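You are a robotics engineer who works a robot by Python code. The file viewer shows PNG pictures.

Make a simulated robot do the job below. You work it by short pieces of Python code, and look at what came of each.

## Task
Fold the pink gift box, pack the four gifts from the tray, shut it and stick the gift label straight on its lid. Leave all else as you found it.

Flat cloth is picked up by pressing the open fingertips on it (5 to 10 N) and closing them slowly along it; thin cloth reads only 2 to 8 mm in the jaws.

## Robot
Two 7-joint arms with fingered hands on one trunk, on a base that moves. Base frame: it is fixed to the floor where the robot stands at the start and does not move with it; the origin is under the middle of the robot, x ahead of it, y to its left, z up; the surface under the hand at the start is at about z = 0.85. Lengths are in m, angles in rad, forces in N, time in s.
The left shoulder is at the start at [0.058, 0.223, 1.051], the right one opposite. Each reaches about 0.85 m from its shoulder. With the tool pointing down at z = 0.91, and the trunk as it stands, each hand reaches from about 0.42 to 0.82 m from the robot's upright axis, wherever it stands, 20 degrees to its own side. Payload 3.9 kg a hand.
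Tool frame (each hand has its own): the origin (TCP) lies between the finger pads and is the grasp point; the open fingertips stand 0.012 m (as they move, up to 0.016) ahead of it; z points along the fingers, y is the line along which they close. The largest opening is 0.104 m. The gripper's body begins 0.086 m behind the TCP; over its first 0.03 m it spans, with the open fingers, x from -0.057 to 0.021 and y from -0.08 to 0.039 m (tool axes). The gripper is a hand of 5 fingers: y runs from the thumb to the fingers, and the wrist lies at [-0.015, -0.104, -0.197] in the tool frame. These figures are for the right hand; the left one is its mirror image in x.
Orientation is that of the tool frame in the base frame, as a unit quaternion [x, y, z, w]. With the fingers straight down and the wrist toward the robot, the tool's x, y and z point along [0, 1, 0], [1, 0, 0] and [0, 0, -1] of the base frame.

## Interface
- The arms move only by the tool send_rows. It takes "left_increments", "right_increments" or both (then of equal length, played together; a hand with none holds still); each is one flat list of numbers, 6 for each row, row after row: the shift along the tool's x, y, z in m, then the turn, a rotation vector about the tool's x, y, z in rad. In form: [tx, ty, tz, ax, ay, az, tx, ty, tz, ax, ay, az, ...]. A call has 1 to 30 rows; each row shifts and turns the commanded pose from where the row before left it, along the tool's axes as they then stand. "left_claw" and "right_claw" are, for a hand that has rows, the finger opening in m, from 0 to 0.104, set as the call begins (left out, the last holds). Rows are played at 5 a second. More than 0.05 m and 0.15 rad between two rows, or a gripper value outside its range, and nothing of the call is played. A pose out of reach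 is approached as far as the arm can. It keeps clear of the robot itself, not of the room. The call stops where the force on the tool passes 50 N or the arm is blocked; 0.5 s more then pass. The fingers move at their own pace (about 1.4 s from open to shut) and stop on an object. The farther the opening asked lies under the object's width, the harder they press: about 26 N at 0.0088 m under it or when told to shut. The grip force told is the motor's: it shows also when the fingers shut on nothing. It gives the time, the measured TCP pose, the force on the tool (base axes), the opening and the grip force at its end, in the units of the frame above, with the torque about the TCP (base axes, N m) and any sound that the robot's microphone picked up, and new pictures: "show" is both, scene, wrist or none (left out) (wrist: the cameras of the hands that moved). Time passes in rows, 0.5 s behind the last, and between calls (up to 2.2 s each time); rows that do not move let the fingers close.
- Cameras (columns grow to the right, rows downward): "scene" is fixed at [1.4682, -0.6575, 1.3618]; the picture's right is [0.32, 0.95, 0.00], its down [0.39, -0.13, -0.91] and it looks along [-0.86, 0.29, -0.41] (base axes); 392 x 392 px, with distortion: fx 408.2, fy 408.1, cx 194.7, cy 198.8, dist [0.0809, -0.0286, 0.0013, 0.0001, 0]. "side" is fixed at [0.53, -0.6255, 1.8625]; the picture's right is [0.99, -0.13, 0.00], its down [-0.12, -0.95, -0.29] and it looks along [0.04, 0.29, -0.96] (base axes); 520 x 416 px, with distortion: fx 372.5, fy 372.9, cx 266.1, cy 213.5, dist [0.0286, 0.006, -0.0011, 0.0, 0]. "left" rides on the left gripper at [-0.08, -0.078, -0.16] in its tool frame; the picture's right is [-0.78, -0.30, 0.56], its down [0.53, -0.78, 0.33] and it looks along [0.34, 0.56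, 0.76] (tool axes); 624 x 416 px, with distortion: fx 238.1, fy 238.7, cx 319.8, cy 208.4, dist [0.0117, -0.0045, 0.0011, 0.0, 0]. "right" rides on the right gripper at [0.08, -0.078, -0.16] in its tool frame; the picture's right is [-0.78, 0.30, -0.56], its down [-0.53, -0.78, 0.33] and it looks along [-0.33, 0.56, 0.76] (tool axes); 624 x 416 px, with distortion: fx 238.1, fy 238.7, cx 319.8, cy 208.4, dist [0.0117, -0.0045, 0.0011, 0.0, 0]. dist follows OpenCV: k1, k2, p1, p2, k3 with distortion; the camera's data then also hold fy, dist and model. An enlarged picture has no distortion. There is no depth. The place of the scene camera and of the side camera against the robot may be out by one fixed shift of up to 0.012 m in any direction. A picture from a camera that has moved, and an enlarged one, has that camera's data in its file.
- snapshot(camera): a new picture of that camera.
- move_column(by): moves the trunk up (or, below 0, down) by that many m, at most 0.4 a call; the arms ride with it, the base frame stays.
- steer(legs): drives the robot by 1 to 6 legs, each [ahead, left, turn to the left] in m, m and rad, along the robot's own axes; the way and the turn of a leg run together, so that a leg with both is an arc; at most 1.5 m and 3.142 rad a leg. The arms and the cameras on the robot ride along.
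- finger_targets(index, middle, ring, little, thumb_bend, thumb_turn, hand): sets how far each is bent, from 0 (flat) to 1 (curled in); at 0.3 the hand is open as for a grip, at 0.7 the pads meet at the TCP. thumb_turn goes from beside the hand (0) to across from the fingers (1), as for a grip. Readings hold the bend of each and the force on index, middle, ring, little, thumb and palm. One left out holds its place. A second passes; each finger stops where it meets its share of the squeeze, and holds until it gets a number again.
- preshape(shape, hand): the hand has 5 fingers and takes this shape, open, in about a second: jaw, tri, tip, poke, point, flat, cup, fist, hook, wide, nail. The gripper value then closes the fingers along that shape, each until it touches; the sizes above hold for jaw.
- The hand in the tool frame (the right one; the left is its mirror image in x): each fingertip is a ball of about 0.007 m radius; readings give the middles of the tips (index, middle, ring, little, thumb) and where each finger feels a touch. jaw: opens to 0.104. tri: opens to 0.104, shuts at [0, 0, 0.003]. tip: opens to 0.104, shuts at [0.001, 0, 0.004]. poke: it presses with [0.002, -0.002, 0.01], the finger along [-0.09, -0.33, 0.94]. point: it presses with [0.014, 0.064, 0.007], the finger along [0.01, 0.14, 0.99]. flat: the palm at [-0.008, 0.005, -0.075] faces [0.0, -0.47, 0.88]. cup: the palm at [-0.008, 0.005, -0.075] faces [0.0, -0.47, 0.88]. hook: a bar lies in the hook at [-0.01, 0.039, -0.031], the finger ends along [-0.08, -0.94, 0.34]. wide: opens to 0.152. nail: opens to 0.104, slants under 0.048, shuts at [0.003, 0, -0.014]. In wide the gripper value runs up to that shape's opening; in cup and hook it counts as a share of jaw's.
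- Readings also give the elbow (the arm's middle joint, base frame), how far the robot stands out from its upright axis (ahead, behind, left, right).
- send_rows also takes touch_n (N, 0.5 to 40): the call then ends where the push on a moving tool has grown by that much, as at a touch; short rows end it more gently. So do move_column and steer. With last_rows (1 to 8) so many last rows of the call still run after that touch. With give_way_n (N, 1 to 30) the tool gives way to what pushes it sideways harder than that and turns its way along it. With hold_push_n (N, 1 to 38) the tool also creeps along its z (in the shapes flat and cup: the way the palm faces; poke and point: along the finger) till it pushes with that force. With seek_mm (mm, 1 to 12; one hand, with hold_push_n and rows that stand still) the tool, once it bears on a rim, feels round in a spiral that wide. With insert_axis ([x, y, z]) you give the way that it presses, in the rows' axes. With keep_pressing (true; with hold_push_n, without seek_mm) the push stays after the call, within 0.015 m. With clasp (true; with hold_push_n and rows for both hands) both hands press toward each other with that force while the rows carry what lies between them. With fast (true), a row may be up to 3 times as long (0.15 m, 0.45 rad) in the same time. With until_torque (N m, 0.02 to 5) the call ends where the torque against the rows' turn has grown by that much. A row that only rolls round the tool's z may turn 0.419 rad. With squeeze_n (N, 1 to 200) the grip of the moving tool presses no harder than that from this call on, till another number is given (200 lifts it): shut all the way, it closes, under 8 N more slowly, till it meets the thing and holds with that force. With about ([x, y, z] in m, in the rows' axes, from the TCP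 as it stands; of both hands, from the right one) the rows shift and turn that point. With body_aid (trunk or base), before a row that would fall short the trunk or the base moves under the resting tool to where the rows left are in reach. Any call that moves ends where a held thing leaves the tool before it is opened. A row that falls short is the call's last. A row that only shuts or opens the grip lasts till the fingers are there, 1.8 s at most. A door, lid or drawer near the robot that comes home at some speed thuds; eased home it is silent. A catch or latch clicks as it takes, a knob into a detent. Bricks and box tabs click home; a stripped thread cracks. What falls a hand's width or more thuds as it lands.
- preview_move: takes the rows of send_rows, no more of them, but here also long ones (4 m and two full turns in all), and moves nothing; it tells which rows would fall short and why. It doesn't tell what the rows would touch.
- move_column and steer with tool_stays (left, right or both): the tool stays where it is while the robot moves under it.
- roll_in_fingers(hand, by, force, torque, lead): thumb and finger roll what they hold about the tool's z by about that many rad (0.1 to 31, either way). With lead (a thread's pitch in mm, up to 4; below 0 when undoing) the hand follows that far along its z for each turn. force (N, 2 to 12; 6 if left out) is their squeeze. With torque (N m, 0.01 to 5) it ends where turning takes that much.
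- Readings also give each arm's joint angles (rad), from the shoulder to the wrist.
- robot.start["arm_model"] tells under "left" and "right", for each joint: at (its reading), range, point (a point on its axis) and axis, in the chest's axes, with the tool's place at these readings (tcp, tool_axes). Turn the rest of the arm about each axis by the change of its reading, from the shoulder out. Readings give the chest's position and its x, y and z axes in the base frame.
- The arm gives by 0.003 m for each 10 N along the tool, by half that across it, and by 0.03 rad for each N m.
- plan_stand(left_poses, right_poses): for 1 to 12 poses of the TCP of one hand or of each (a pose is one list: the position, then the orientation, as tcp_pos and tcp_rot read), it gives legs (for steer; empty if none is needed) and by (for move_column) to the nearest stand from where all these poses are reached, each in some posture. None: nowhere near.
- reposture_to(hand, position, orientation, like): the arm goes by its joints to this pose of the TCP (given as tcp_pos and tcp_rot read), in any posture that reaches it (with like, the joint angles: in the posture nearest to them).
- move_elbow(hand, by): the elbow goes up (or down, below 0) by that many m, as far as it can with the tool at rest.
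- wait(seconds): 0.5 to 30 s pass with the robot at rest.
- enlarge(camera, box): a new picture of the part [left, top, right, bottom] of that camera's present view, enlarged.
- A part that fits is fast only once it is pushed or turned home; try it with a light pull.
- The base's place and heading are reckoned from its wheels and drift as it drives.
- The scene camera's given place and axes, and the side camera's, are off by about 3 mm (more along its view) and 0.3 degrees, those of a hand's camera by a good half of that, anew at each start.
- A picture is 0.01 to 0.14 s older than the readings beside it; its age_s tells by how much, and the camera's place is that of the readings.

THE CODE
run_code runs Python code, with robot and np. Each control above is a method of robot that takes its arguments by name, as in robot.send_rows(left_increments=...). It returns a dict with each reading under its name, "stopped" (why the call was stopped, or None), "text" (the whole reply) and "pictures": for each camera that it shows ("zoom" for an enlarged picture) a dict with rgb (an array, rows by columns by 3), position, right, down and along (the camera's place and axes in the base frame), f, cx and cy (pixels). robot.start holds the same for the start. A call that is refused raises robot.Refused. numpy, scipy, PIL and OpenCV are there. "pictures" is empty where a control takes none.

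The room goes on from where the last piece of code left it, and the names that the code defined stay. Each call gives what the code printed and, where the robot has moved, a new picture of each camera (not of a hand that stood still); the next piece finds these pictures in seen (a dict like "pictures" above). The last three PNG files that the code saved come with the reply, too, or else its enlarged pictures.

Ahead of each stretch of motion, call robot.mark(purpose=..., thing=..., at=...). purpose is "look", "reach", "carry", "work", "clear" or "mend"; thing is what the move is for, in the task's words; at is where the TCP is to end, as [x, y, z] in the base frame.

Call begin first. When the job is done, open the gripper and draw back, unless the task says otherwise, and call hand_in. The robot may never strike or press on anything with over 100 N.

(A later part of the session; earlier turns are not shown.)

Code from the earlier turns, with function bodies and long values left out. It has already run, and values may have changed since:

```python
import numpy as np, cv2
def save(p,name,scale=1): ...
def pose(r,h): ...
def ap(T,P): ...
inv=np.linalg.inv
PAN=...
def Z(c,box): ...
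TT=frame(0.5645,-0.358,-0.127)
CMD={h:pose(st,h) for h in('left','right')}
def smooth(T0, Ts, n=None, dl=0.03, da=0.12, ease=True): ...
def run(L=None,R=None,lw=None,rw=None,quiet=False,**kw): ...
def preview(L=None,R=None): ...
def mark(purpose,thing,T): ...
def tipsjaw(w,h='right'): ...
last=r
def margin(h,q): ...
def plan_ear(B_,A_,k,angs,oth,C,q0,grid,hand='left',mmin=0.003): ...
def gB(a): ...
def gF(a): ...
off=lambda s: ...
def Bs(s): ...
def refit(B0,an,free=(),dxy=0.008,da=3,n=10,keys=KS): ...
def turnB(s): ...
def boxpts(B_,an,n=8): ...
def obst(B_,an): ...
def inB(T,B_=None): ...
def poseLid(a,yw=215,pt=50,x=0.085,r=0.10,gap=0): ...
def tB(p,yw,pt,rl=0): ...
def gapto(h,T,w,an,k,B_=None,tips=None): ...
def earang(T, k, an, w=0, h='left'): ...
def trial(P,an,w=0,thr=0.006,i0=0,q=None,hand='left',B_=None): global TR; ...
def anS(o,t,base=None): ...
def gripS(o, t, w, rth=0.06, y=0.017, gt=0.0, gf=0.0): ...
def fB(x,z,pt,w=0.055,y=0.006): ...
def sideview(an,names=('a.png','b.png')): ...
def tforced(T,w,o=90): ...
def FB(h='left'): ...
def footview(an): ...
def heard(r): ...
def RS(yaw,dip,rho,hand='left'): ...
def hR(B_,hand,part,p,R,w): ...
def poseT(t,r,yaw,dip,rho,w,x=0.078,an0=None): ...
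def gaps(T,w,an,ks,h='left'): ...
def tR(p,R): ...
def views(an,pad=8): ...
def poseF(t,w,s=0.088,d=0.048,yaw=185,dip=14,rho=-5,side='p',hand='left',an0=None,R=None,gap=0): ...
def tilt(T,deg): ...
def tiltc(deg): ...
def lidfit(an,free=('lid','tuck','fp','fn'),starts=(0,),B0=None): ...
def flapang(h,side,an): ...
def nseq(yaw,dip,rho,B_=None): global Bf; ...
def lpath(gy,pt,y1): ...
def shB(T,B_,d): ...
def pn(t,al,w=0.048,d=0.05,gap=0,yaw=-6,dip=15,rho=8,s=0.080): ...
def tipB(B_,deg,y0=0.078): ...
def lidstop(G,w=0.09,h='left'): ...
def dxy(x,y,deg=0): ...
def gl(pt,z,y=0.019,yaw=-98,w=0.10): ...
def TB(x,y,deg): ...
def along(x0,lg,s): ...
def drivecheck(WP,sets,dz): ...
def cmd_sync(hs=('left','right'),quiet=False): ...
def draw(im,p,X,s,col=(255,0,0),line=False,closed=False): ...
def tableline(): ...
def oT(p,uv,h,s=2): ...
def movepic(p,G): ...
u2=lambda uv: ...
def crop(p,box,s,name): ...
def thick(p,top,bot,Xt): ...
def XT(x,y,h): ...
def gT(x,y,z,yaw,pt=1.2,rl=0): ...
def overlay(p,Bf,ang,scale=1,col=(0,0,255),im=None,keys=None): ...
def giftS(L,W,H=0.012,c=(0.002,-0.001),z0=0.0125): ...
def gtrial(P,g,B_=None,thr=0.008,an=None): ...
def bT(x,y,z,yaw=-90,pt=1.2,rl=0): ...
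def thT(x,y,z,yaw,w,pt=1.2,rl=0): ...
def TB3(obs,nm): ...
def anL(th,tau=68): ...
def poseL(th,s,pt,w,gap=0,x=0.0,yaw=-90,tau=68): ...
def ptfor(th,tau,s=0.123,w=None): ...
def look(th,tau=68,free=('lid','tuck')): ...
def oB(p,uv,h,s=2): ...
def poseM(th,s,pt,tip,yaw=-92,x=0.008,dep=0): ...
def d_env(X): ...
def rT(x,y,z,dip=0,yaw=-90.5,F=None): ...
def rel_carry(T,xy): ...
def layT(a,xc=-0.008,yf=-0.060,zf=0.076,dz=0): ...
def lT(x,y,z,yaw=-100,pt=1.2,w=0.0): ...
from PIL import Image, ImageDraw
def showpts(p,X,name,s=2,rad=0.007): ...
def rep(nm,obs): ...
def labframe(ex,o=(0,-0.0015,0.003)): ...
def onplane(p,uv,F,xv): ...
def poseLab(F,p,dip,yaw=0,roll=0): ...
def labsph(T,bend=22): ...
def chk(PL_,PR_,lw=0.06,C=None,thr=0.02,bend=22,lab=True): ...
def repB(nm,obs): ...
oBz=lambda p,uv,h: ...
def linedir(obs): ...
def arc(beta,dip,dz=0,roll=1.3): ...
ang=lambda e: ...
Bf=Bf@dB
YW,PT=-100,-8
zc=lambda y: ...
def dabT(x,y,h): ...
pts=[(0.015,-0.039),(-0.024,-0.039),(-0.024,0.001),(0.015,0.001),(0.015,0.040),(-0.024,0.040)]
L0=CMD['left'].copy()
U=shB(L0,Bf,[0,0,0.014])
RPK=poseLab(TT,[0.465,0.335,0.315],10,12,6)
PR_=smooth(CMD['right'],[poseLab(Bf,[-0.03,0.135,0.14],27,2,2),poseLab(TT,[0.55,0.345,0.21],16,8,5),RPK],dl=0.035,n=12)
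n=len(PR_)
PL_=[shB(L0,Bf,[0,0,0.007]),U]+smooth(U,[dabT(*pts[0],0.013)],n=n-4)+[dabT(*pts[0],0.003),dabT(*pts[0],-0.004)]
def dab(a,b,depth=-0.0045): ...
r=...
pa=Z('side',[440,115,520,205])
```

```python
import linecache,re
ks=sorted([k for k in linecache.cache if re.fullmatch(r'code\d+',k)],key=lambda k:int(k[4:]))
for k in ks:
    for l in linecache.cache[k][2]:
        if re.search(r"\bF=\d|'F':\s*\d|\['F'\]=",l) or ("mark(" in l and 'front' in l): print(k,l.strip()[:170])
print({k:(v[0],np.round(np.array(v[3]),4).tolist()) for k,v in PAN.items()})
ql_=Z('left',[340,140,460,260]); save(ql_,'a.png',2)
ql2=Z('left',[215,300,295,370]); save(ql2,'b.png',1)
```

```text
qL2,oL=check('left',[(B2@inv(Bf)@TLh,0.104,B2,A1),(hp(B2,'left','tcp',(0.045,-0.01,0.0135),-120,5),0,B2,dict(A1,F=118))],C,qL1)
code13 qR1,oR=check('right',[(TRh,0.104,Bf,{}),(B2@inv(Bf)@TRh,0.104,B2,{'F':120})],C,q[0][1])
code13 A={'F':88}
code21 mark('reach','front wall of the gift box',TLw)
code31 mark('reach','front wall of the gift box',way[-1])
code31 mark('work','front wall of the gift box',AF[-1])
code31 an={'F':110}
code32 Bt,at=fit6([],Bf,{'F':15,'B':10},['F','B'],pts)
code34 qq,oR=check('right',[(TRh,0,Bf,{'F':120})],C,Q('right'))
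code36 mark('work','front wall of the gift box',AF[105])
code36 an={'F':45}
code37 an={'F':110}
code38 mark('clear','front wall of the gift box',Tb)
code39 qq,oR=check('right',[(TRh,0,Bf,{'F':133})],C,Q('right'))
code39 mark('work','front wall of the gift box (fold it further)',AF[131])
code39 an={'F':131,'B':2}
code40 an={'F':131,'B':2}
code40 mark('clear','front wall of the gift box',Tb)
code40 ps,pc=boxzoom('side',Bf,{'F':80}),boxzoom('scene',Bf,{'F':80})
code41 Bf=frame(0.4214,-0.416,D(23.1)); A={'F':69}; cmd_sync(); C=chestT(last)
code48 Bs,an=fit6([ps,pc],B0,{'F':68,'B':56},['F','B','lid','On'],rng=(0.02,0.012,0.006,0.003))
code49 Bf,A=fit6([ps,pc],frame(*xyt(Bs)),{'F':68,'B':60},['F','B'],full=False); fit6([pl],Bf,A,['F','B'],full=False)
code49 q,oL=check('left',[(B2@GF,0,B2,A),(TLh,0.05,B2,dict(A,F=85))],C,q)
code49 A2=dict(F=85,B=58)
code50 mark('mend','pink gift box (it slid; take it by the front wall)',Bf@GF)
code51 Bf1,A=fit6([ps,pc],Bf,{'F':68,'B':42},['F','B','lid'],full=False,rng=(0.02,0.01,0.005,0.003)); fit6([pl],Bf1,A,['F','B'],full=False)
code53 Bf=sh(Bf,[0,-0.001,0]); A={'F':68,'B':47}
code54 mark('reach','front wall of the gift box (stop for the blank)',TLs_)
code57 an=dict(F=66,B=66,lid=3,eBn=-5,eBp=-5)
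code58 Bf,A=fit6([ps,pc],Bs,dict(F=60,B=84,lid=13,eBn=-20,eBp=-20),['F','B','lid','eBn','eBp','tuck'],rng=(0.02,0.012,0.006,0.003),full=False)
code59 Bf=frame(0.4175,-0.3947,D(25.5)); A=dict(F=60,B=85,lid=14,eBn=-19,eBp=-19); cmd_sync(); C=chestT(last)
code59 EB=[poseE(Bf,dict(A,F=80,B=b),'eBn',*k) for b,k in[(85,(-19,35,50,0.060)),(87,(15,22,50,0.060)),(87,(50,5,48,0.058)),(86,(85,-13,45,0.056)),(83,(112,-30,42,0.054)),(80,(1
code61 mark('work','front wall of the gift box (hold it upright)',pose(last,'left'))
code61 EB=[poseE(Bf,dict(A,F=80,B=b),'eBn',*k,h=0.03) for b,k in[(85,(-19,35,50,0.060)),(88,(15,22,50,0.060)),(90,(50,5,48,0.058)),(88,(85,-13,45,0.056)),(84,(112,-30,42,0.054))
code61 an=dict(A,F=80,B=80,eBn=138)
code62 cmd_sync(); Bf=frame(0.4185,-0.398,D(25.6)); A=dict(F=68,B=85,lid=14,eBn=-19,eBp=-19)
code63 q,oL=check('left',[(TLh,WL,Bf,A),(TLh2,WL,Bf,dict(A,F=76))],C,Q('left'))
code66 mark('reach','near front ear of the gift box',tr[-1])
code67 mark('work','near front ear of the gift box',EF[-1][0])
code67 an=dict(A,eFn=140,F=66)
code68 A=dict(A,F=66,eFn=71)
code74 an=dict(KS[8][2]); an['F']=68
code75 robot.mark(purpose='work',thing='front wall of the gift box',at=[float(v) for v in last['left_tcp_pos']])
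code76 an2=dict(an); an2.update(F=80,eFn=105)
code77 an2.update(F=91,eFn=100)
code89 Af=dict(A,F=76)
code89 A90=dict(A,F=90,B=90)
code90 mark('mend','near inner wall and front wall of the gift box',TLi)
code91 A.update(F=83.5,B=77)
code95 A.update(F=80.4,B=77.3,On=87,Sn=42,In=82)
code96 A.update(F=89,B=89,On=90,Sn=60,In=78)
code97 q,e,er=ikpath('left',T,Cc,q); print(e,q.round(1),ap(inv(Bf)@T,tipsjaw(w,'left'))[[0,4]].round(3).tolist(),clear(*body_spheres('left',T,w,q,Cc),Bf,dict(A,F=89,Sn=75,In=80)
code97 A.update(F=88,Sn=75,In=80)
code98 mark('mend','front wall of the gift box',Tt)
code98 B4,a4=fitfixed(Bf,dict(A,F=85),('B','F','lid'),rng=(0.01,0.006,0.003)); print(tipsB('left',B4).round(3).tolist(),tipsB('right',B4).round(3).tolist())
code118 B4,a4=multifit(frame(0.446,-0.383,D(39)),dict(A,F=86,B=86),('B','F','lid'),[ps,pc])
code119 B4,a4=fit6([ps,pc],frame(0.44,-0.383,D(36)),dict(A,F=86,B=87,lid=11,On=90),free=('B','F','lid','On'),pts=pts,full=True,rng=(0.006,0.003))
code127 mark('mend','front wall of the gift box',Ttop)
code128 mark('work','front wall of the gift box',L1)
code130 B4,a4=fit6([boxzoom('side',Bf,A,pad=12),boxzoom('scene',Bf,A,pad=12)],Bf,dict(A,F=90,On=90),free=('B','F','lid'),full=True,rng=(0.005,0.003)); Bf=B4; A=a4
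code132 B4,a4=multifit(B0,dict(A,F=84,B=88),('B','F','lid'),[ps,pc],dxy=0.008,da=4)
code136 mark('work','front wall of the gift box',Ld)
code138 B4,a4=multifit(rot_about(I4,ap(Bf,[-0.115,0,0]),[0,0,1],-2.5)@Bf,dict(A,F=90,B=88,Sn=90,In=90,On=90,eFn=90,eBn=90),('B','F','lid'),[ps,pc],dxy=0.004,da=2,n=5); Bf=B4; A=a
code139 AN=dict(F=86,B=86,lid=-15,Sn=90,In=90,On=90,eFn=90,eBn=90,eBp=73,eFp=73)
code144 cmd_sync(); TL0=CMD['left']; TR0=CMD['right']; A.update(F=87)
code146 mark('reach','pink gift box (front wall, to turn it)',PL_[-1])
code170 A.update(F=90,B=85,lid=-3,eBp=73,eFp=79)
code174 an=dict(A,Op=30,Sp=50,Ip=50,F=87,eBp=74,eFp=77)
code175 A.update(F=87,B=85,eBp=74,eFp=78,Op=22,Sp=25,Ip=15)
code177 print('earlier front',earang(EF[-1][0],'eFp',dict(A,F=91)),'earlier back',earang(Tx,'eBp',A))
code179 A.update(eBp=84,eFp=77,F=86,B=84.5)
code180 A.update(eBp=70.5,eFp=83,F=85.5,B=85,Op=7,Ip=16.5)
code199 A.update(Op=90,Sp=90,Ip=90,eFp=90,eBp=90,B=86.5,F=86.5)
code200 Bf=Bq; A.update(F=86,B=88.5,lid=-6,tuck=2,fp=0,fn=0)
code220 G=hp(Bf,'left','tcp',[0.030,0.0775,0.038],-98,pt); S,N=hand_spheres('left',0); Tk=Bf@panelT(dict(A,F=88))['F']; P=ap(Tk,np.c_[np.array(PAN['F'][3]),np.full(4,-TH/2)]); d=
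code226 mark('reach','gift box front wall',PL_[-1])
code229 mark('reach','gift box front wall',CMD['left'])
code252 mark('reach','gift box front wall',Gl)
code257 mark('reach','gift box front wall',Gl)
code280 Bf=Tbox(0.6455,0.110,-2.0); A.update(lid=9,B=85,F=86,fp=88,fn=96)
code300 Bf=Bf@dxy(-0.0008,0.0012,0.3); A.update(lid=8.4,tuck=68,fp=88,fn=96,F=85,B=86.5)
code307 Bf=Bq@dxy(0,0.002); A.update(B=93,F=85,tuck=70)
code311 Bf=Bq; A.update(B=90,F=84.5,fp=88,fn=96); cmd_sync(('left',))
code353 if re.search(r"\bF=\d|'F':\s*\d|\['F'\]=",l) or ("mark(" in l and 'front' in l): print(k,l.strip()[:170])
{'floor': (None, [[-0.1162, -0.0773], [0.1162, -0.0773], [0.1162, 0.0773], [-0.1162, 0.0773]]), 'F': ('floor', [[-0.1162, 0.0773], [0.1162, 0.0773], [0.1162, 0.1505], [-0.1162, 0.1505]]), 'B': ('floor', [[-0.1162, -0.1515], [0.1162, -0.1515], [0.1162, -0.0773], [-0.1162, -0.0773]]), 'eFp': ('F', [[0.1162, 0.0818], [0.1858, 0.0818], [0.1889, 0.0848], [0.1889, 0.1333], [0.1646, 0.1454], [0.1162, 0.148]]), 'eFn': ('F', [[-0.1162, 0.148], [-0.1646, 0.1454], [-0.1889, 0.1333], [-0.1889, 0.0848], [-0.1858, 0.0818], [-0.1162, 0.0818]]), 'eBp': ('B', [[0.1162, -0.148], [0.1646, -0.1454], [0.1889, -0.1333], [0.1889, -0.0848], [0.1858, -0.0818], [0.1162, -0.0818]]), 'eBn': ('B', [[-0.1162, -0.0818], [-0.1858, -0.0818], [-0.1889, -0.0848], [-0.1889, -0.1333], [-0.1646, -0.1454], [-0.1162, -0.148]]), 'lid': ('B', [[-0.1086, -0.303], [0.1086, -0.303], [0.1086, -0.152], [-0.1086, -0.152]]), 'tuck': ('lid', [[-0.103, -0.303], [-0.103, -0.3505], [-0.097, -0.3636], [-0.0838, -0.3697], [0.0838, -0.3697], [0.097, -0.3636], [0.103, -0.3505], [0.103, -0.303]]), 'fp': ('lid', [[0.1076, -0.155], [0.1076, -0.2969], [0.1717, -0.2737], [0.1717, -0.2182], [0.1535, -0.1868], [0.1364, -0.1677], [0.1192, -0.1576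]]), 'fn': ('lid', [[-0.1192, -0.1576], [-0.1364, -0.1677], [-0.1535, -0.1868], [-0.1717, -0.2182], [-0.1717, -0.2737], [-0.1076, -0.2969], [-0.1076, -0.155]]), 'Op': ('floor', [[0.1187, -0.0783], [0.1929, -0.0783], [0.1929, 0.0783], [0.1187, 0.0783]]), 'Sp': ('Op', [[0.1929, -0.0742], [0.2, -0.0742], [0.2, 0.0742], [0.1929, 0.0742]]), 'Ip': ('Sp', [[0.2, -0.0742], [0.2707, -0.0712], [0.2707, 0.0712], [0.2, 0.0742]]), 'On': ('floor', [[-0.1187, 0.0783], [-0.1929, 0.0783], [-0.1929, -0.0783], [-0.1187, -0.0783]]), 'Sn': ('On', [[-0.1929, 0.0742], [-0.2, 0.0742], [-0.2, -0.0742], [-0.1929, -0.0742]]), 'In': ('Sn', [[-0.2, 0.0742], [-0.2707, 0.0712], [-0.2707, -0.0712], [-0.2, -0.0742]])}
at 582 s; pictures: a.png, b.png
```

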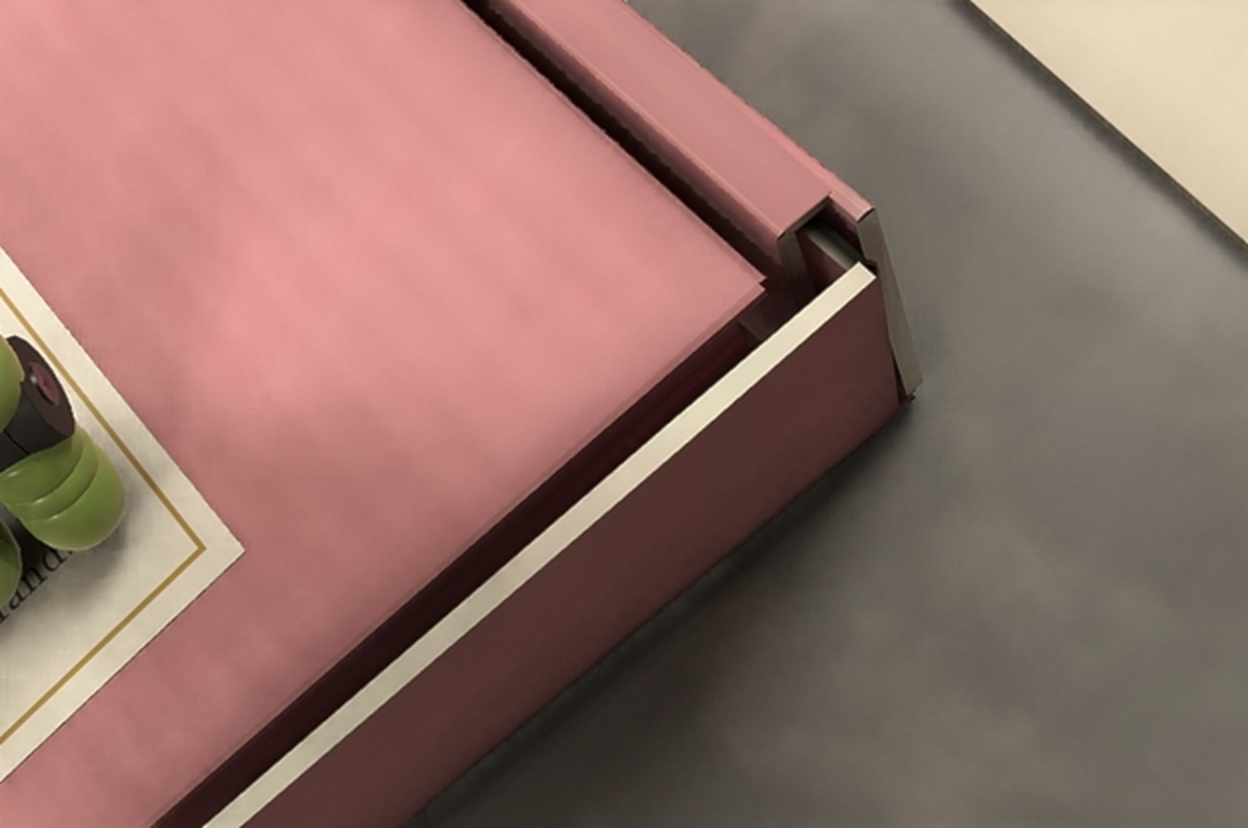

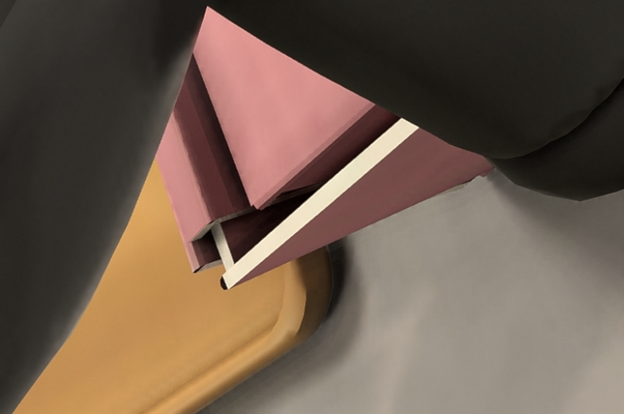

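```python
L0=CMD['left'].copy()
LE=lT(0.11,0.05,0.25,-112,0,0.09)
PL_=[shB(L0,Bf,[0,0,0.008]),shB(L0,Bf,[0,0,0.022])]; PL_+=smooth(PL_[-1],[lT(0.02,0.04,0.17,-105,-5,0.07),LE],dl=0.035)
chk(PL_,[CMD['right']]*len(PL_),lw=0.09,thr=0.003,lab=False)
assert 'every row is in reach' in preview(L=PL_)['text']
mark('clear','gift box',LE)
r=run(L=PL_[:2])
if not r['stopped']: r=run(L=PL_[2:],lw=0.09)
pa=Z('side',[435,118,520,208]); save(pa,'a.png',2)
pl=Z('left',[270,90,500,320]); save(pl,'b.png',2)
pb=Z('scene',[305,325,392,392]); save(pb,'c.png',2)
```

```text
0 L ['middleTip-lid -3'] R [] lab [] err 0 0
ql [ 1.84  1.13 -1.26  1.8   1.53 -1.43  0.38] qr [ 0.83  0.23 -1.05  2.43 -0.86 -1.33  0.93] elbows [0.99 0.57 0.31] [0.19 0.51 0.05]
every row is in reach
t 583.0 stopped=None
 l p[ 1.2296 -0.2166  0.9568] err 1.1mm/0.3deg F[-0.8, -0.7, 0.7] w0.0655 g0.0 ff[0.0, 0.0, 0.0, 0.1, 0.0, 0.0] q[ 1.6  0.8 -1.4  1.8  1.2 -1.4  0.9]
 r p[ 1.0819 -0.0984  1.1676] err 1.5mm/0.3deg F[-0.3, 0.0, 0.1] w0.0593 g0.1 ff[0.0, 0.0, 0.0, 0.1, 0.1, 0.1] q[ 1.1  0.3 -1.2  2.4 -0.8 -1.5  1.1]
   >> left joints allow a turn about the tool's z of: [2.269, -2.443]
t 585.2 stopped=None
 l p[ 1.3781 -0.2074  1.1037] err 1.9mm/0.1deg F[0.0, -0.3, 0.1] w0.0905 g0.0 ff[0.0, 0.1, 0.0, 0.1, 0.1, 0.1] q[ 1.8  1.1 -1.1  1.8  1.5 -1.5  0.4]
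 r p[ 1.0803 -0.0976  1.1672] err 1.3mm/0.2deg F[1.1, 0.6, -0.1] w0.0593 g0.0 ff[0.0, 0.0, 0.0, 0.0, 0.1, 0.1] q[ 1.1  0.3 -1.2  2.4 -0.8 -1.5  1.1]
   >> left joints allow a turn about the tool's z of: [1.745, -2.618]
at 585 s; pictures: scene, left, side, a.png, b.png, c.png
```

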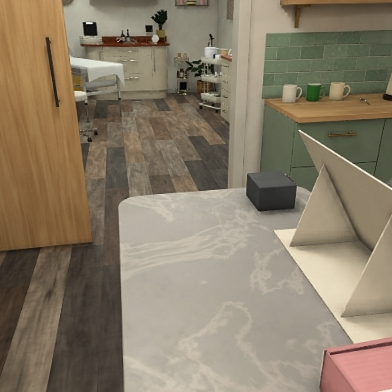

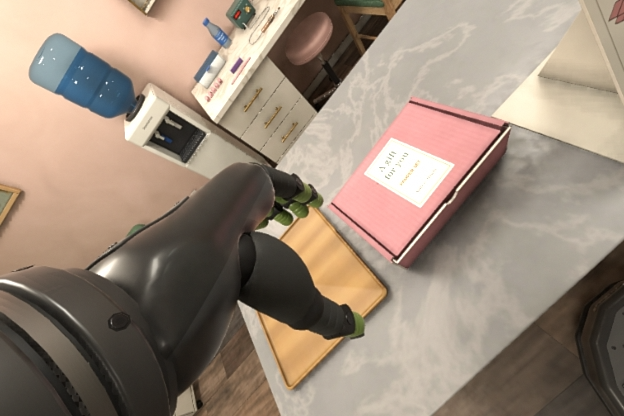

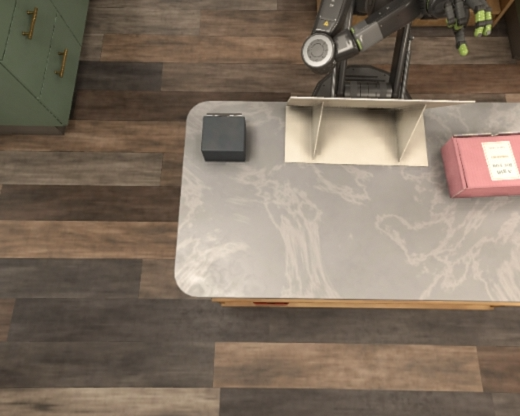

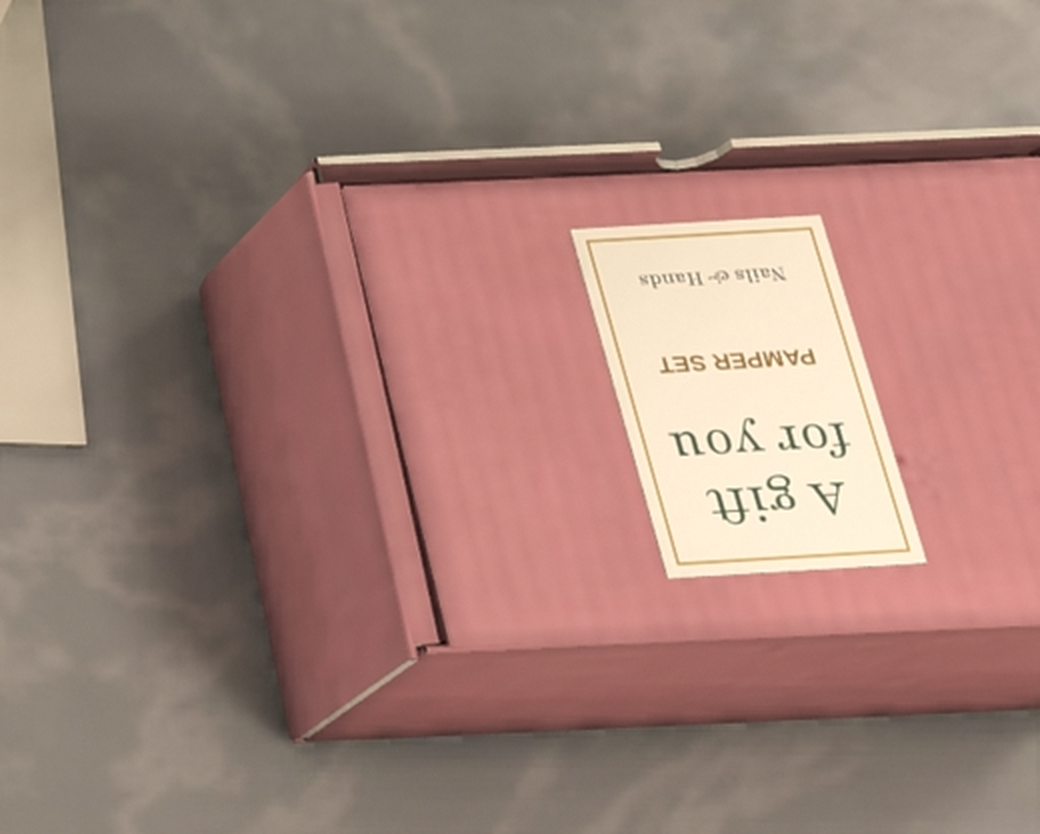

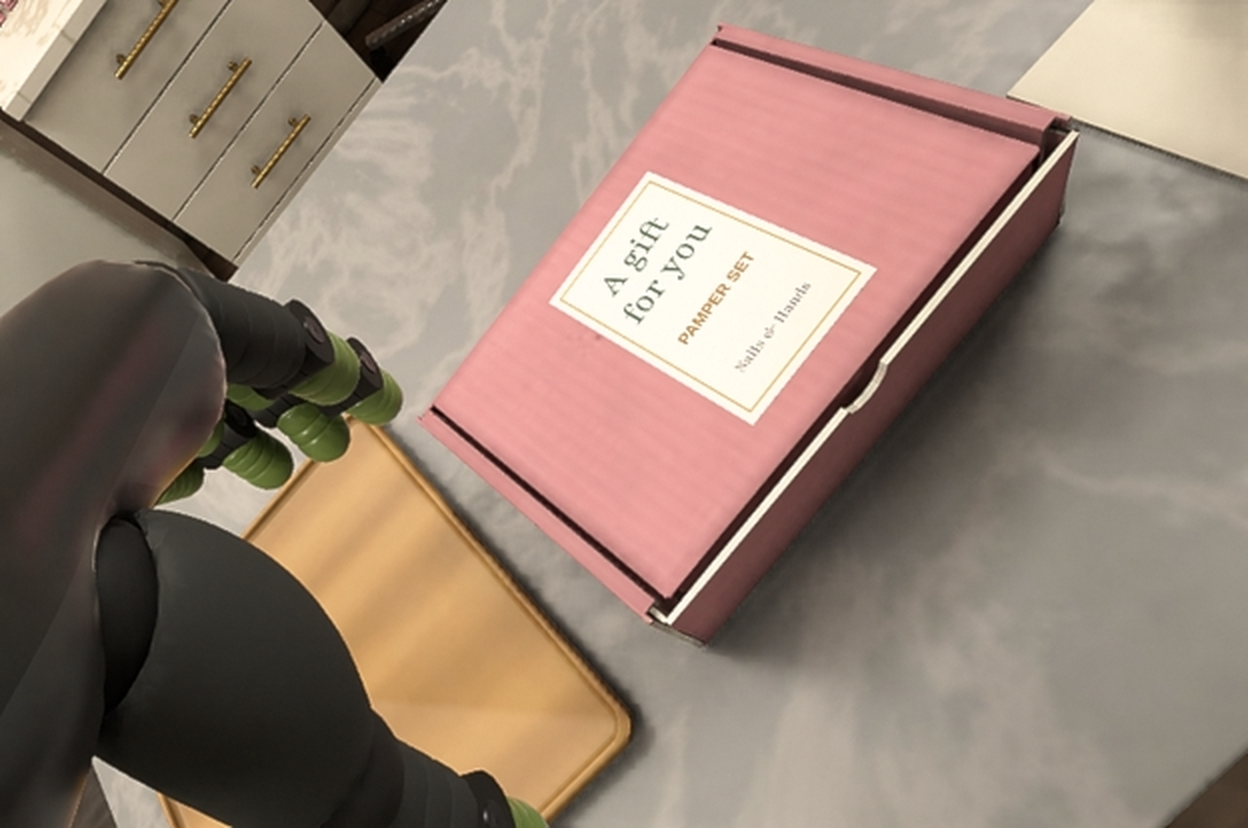

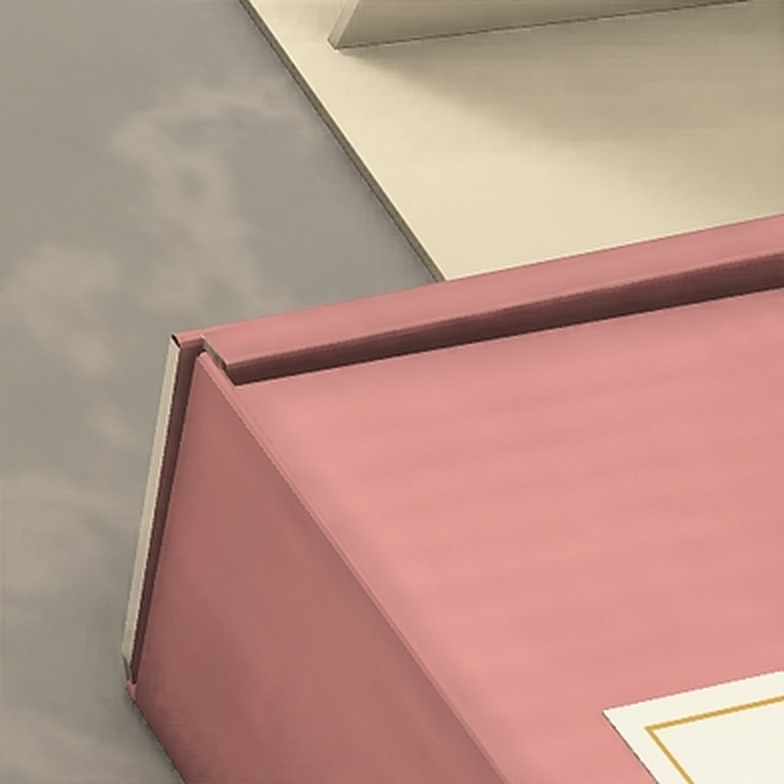

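```python
for nm,p,lab,lid in [('side',pa,[(667,579),(927,562),(821,214),(570,229)],[(448,646),(1040,626),(1030,158),(342,187)]),('left',pl,[(648,171),(549,304),(752,425),(878,267)],[(714,43),(436,408),(669,597),(1041,147)])]:
    a=oBz(p,lab,0.075); b=oBz(p,lid,0.075)
    print(nm,'label edges',[round(ang(a[[0,1]]),1),round(ang(a[[3,2]]),1)],'lid edges',[round(ang(b[[0,1]]),1),round(ang(b[[3,2]]),1)],'label',a.tolist(),'lid',b.tolist())
s0=robot.start['pictures']; ims=[]
now=robot.snapshot(camera='side')['pictures']['side']['rgb']
if 'side' in s0: Image.fromarray(np.vstack([s0['side']['rgb'][60:330],now[60:330]])).resize((1040,1080),Image.BICUBIC).save('a.png')
print(list(s0))
```

```text
side label edges [np.float64(1.3), np.float64(1.1)] lid edges [np.float64(-0.5), np.float64(0.1)] label [[-0.0426, -0.0591], [0.0342, -0.0573], [0.0297, 0.0556], [-0.0468, 0.0541]] lid [[-0.1104, -0.0769], [0.0621, -0.0785], [0.0972, 0.0714], [-0.1125, 0.0711]]
left label edges [np.float64(1.8), np.float64(1.1)] lid edges [np.float64(0.8), np.float64(0.4)] label [[-0.0437, -0.0549], [0.0338, -0.0524], [0.0317, 0.0633], [-0.0452, 0.0618]] lid [[-0.1122, -0.071], [0.1073, -0.0679], [0.105, 0.0817], [-0.1091, 0.0803]]
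['scene', 'right', 'left', 'side']
at 585 s; pictures: a.png
```

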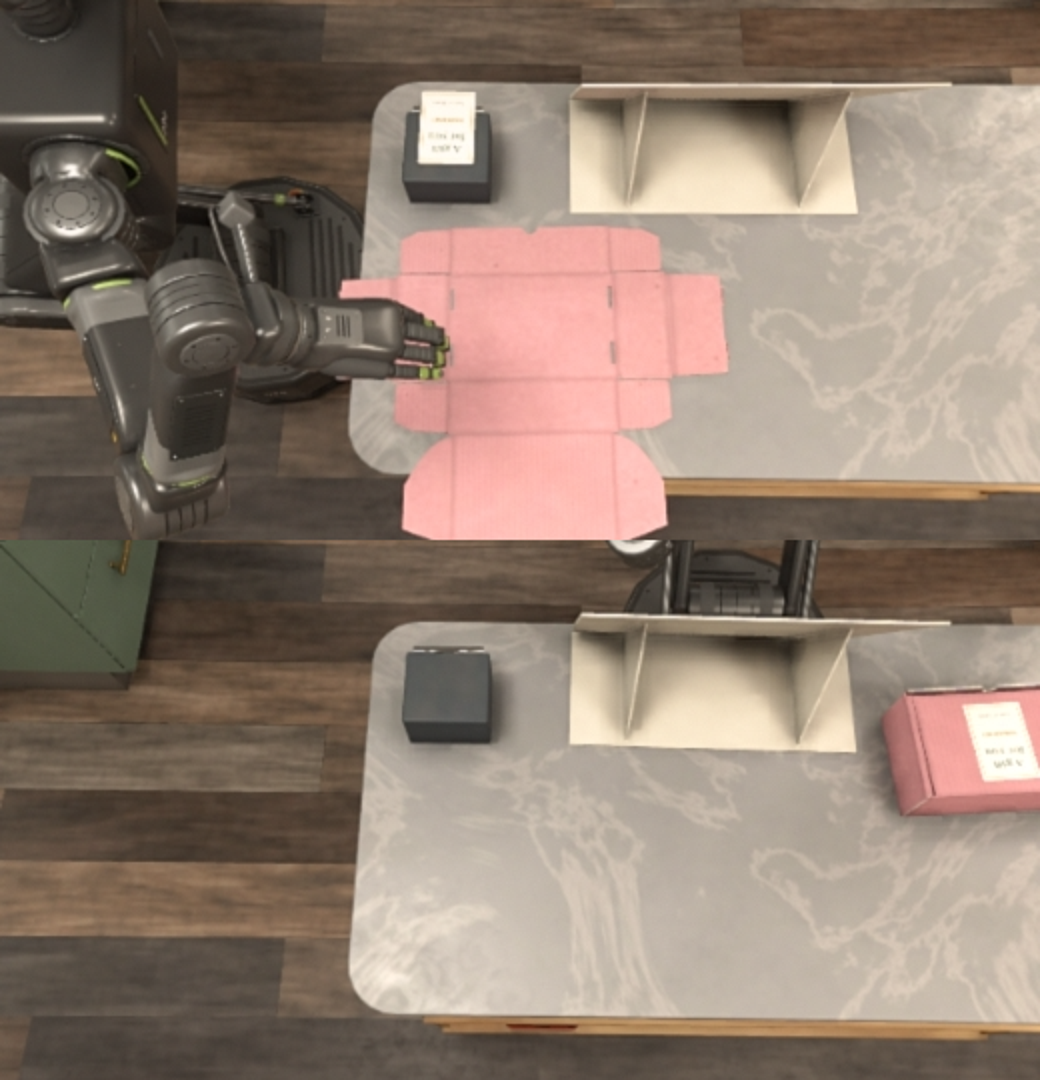

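Request:
hand_in()

```text
Handed in.
```

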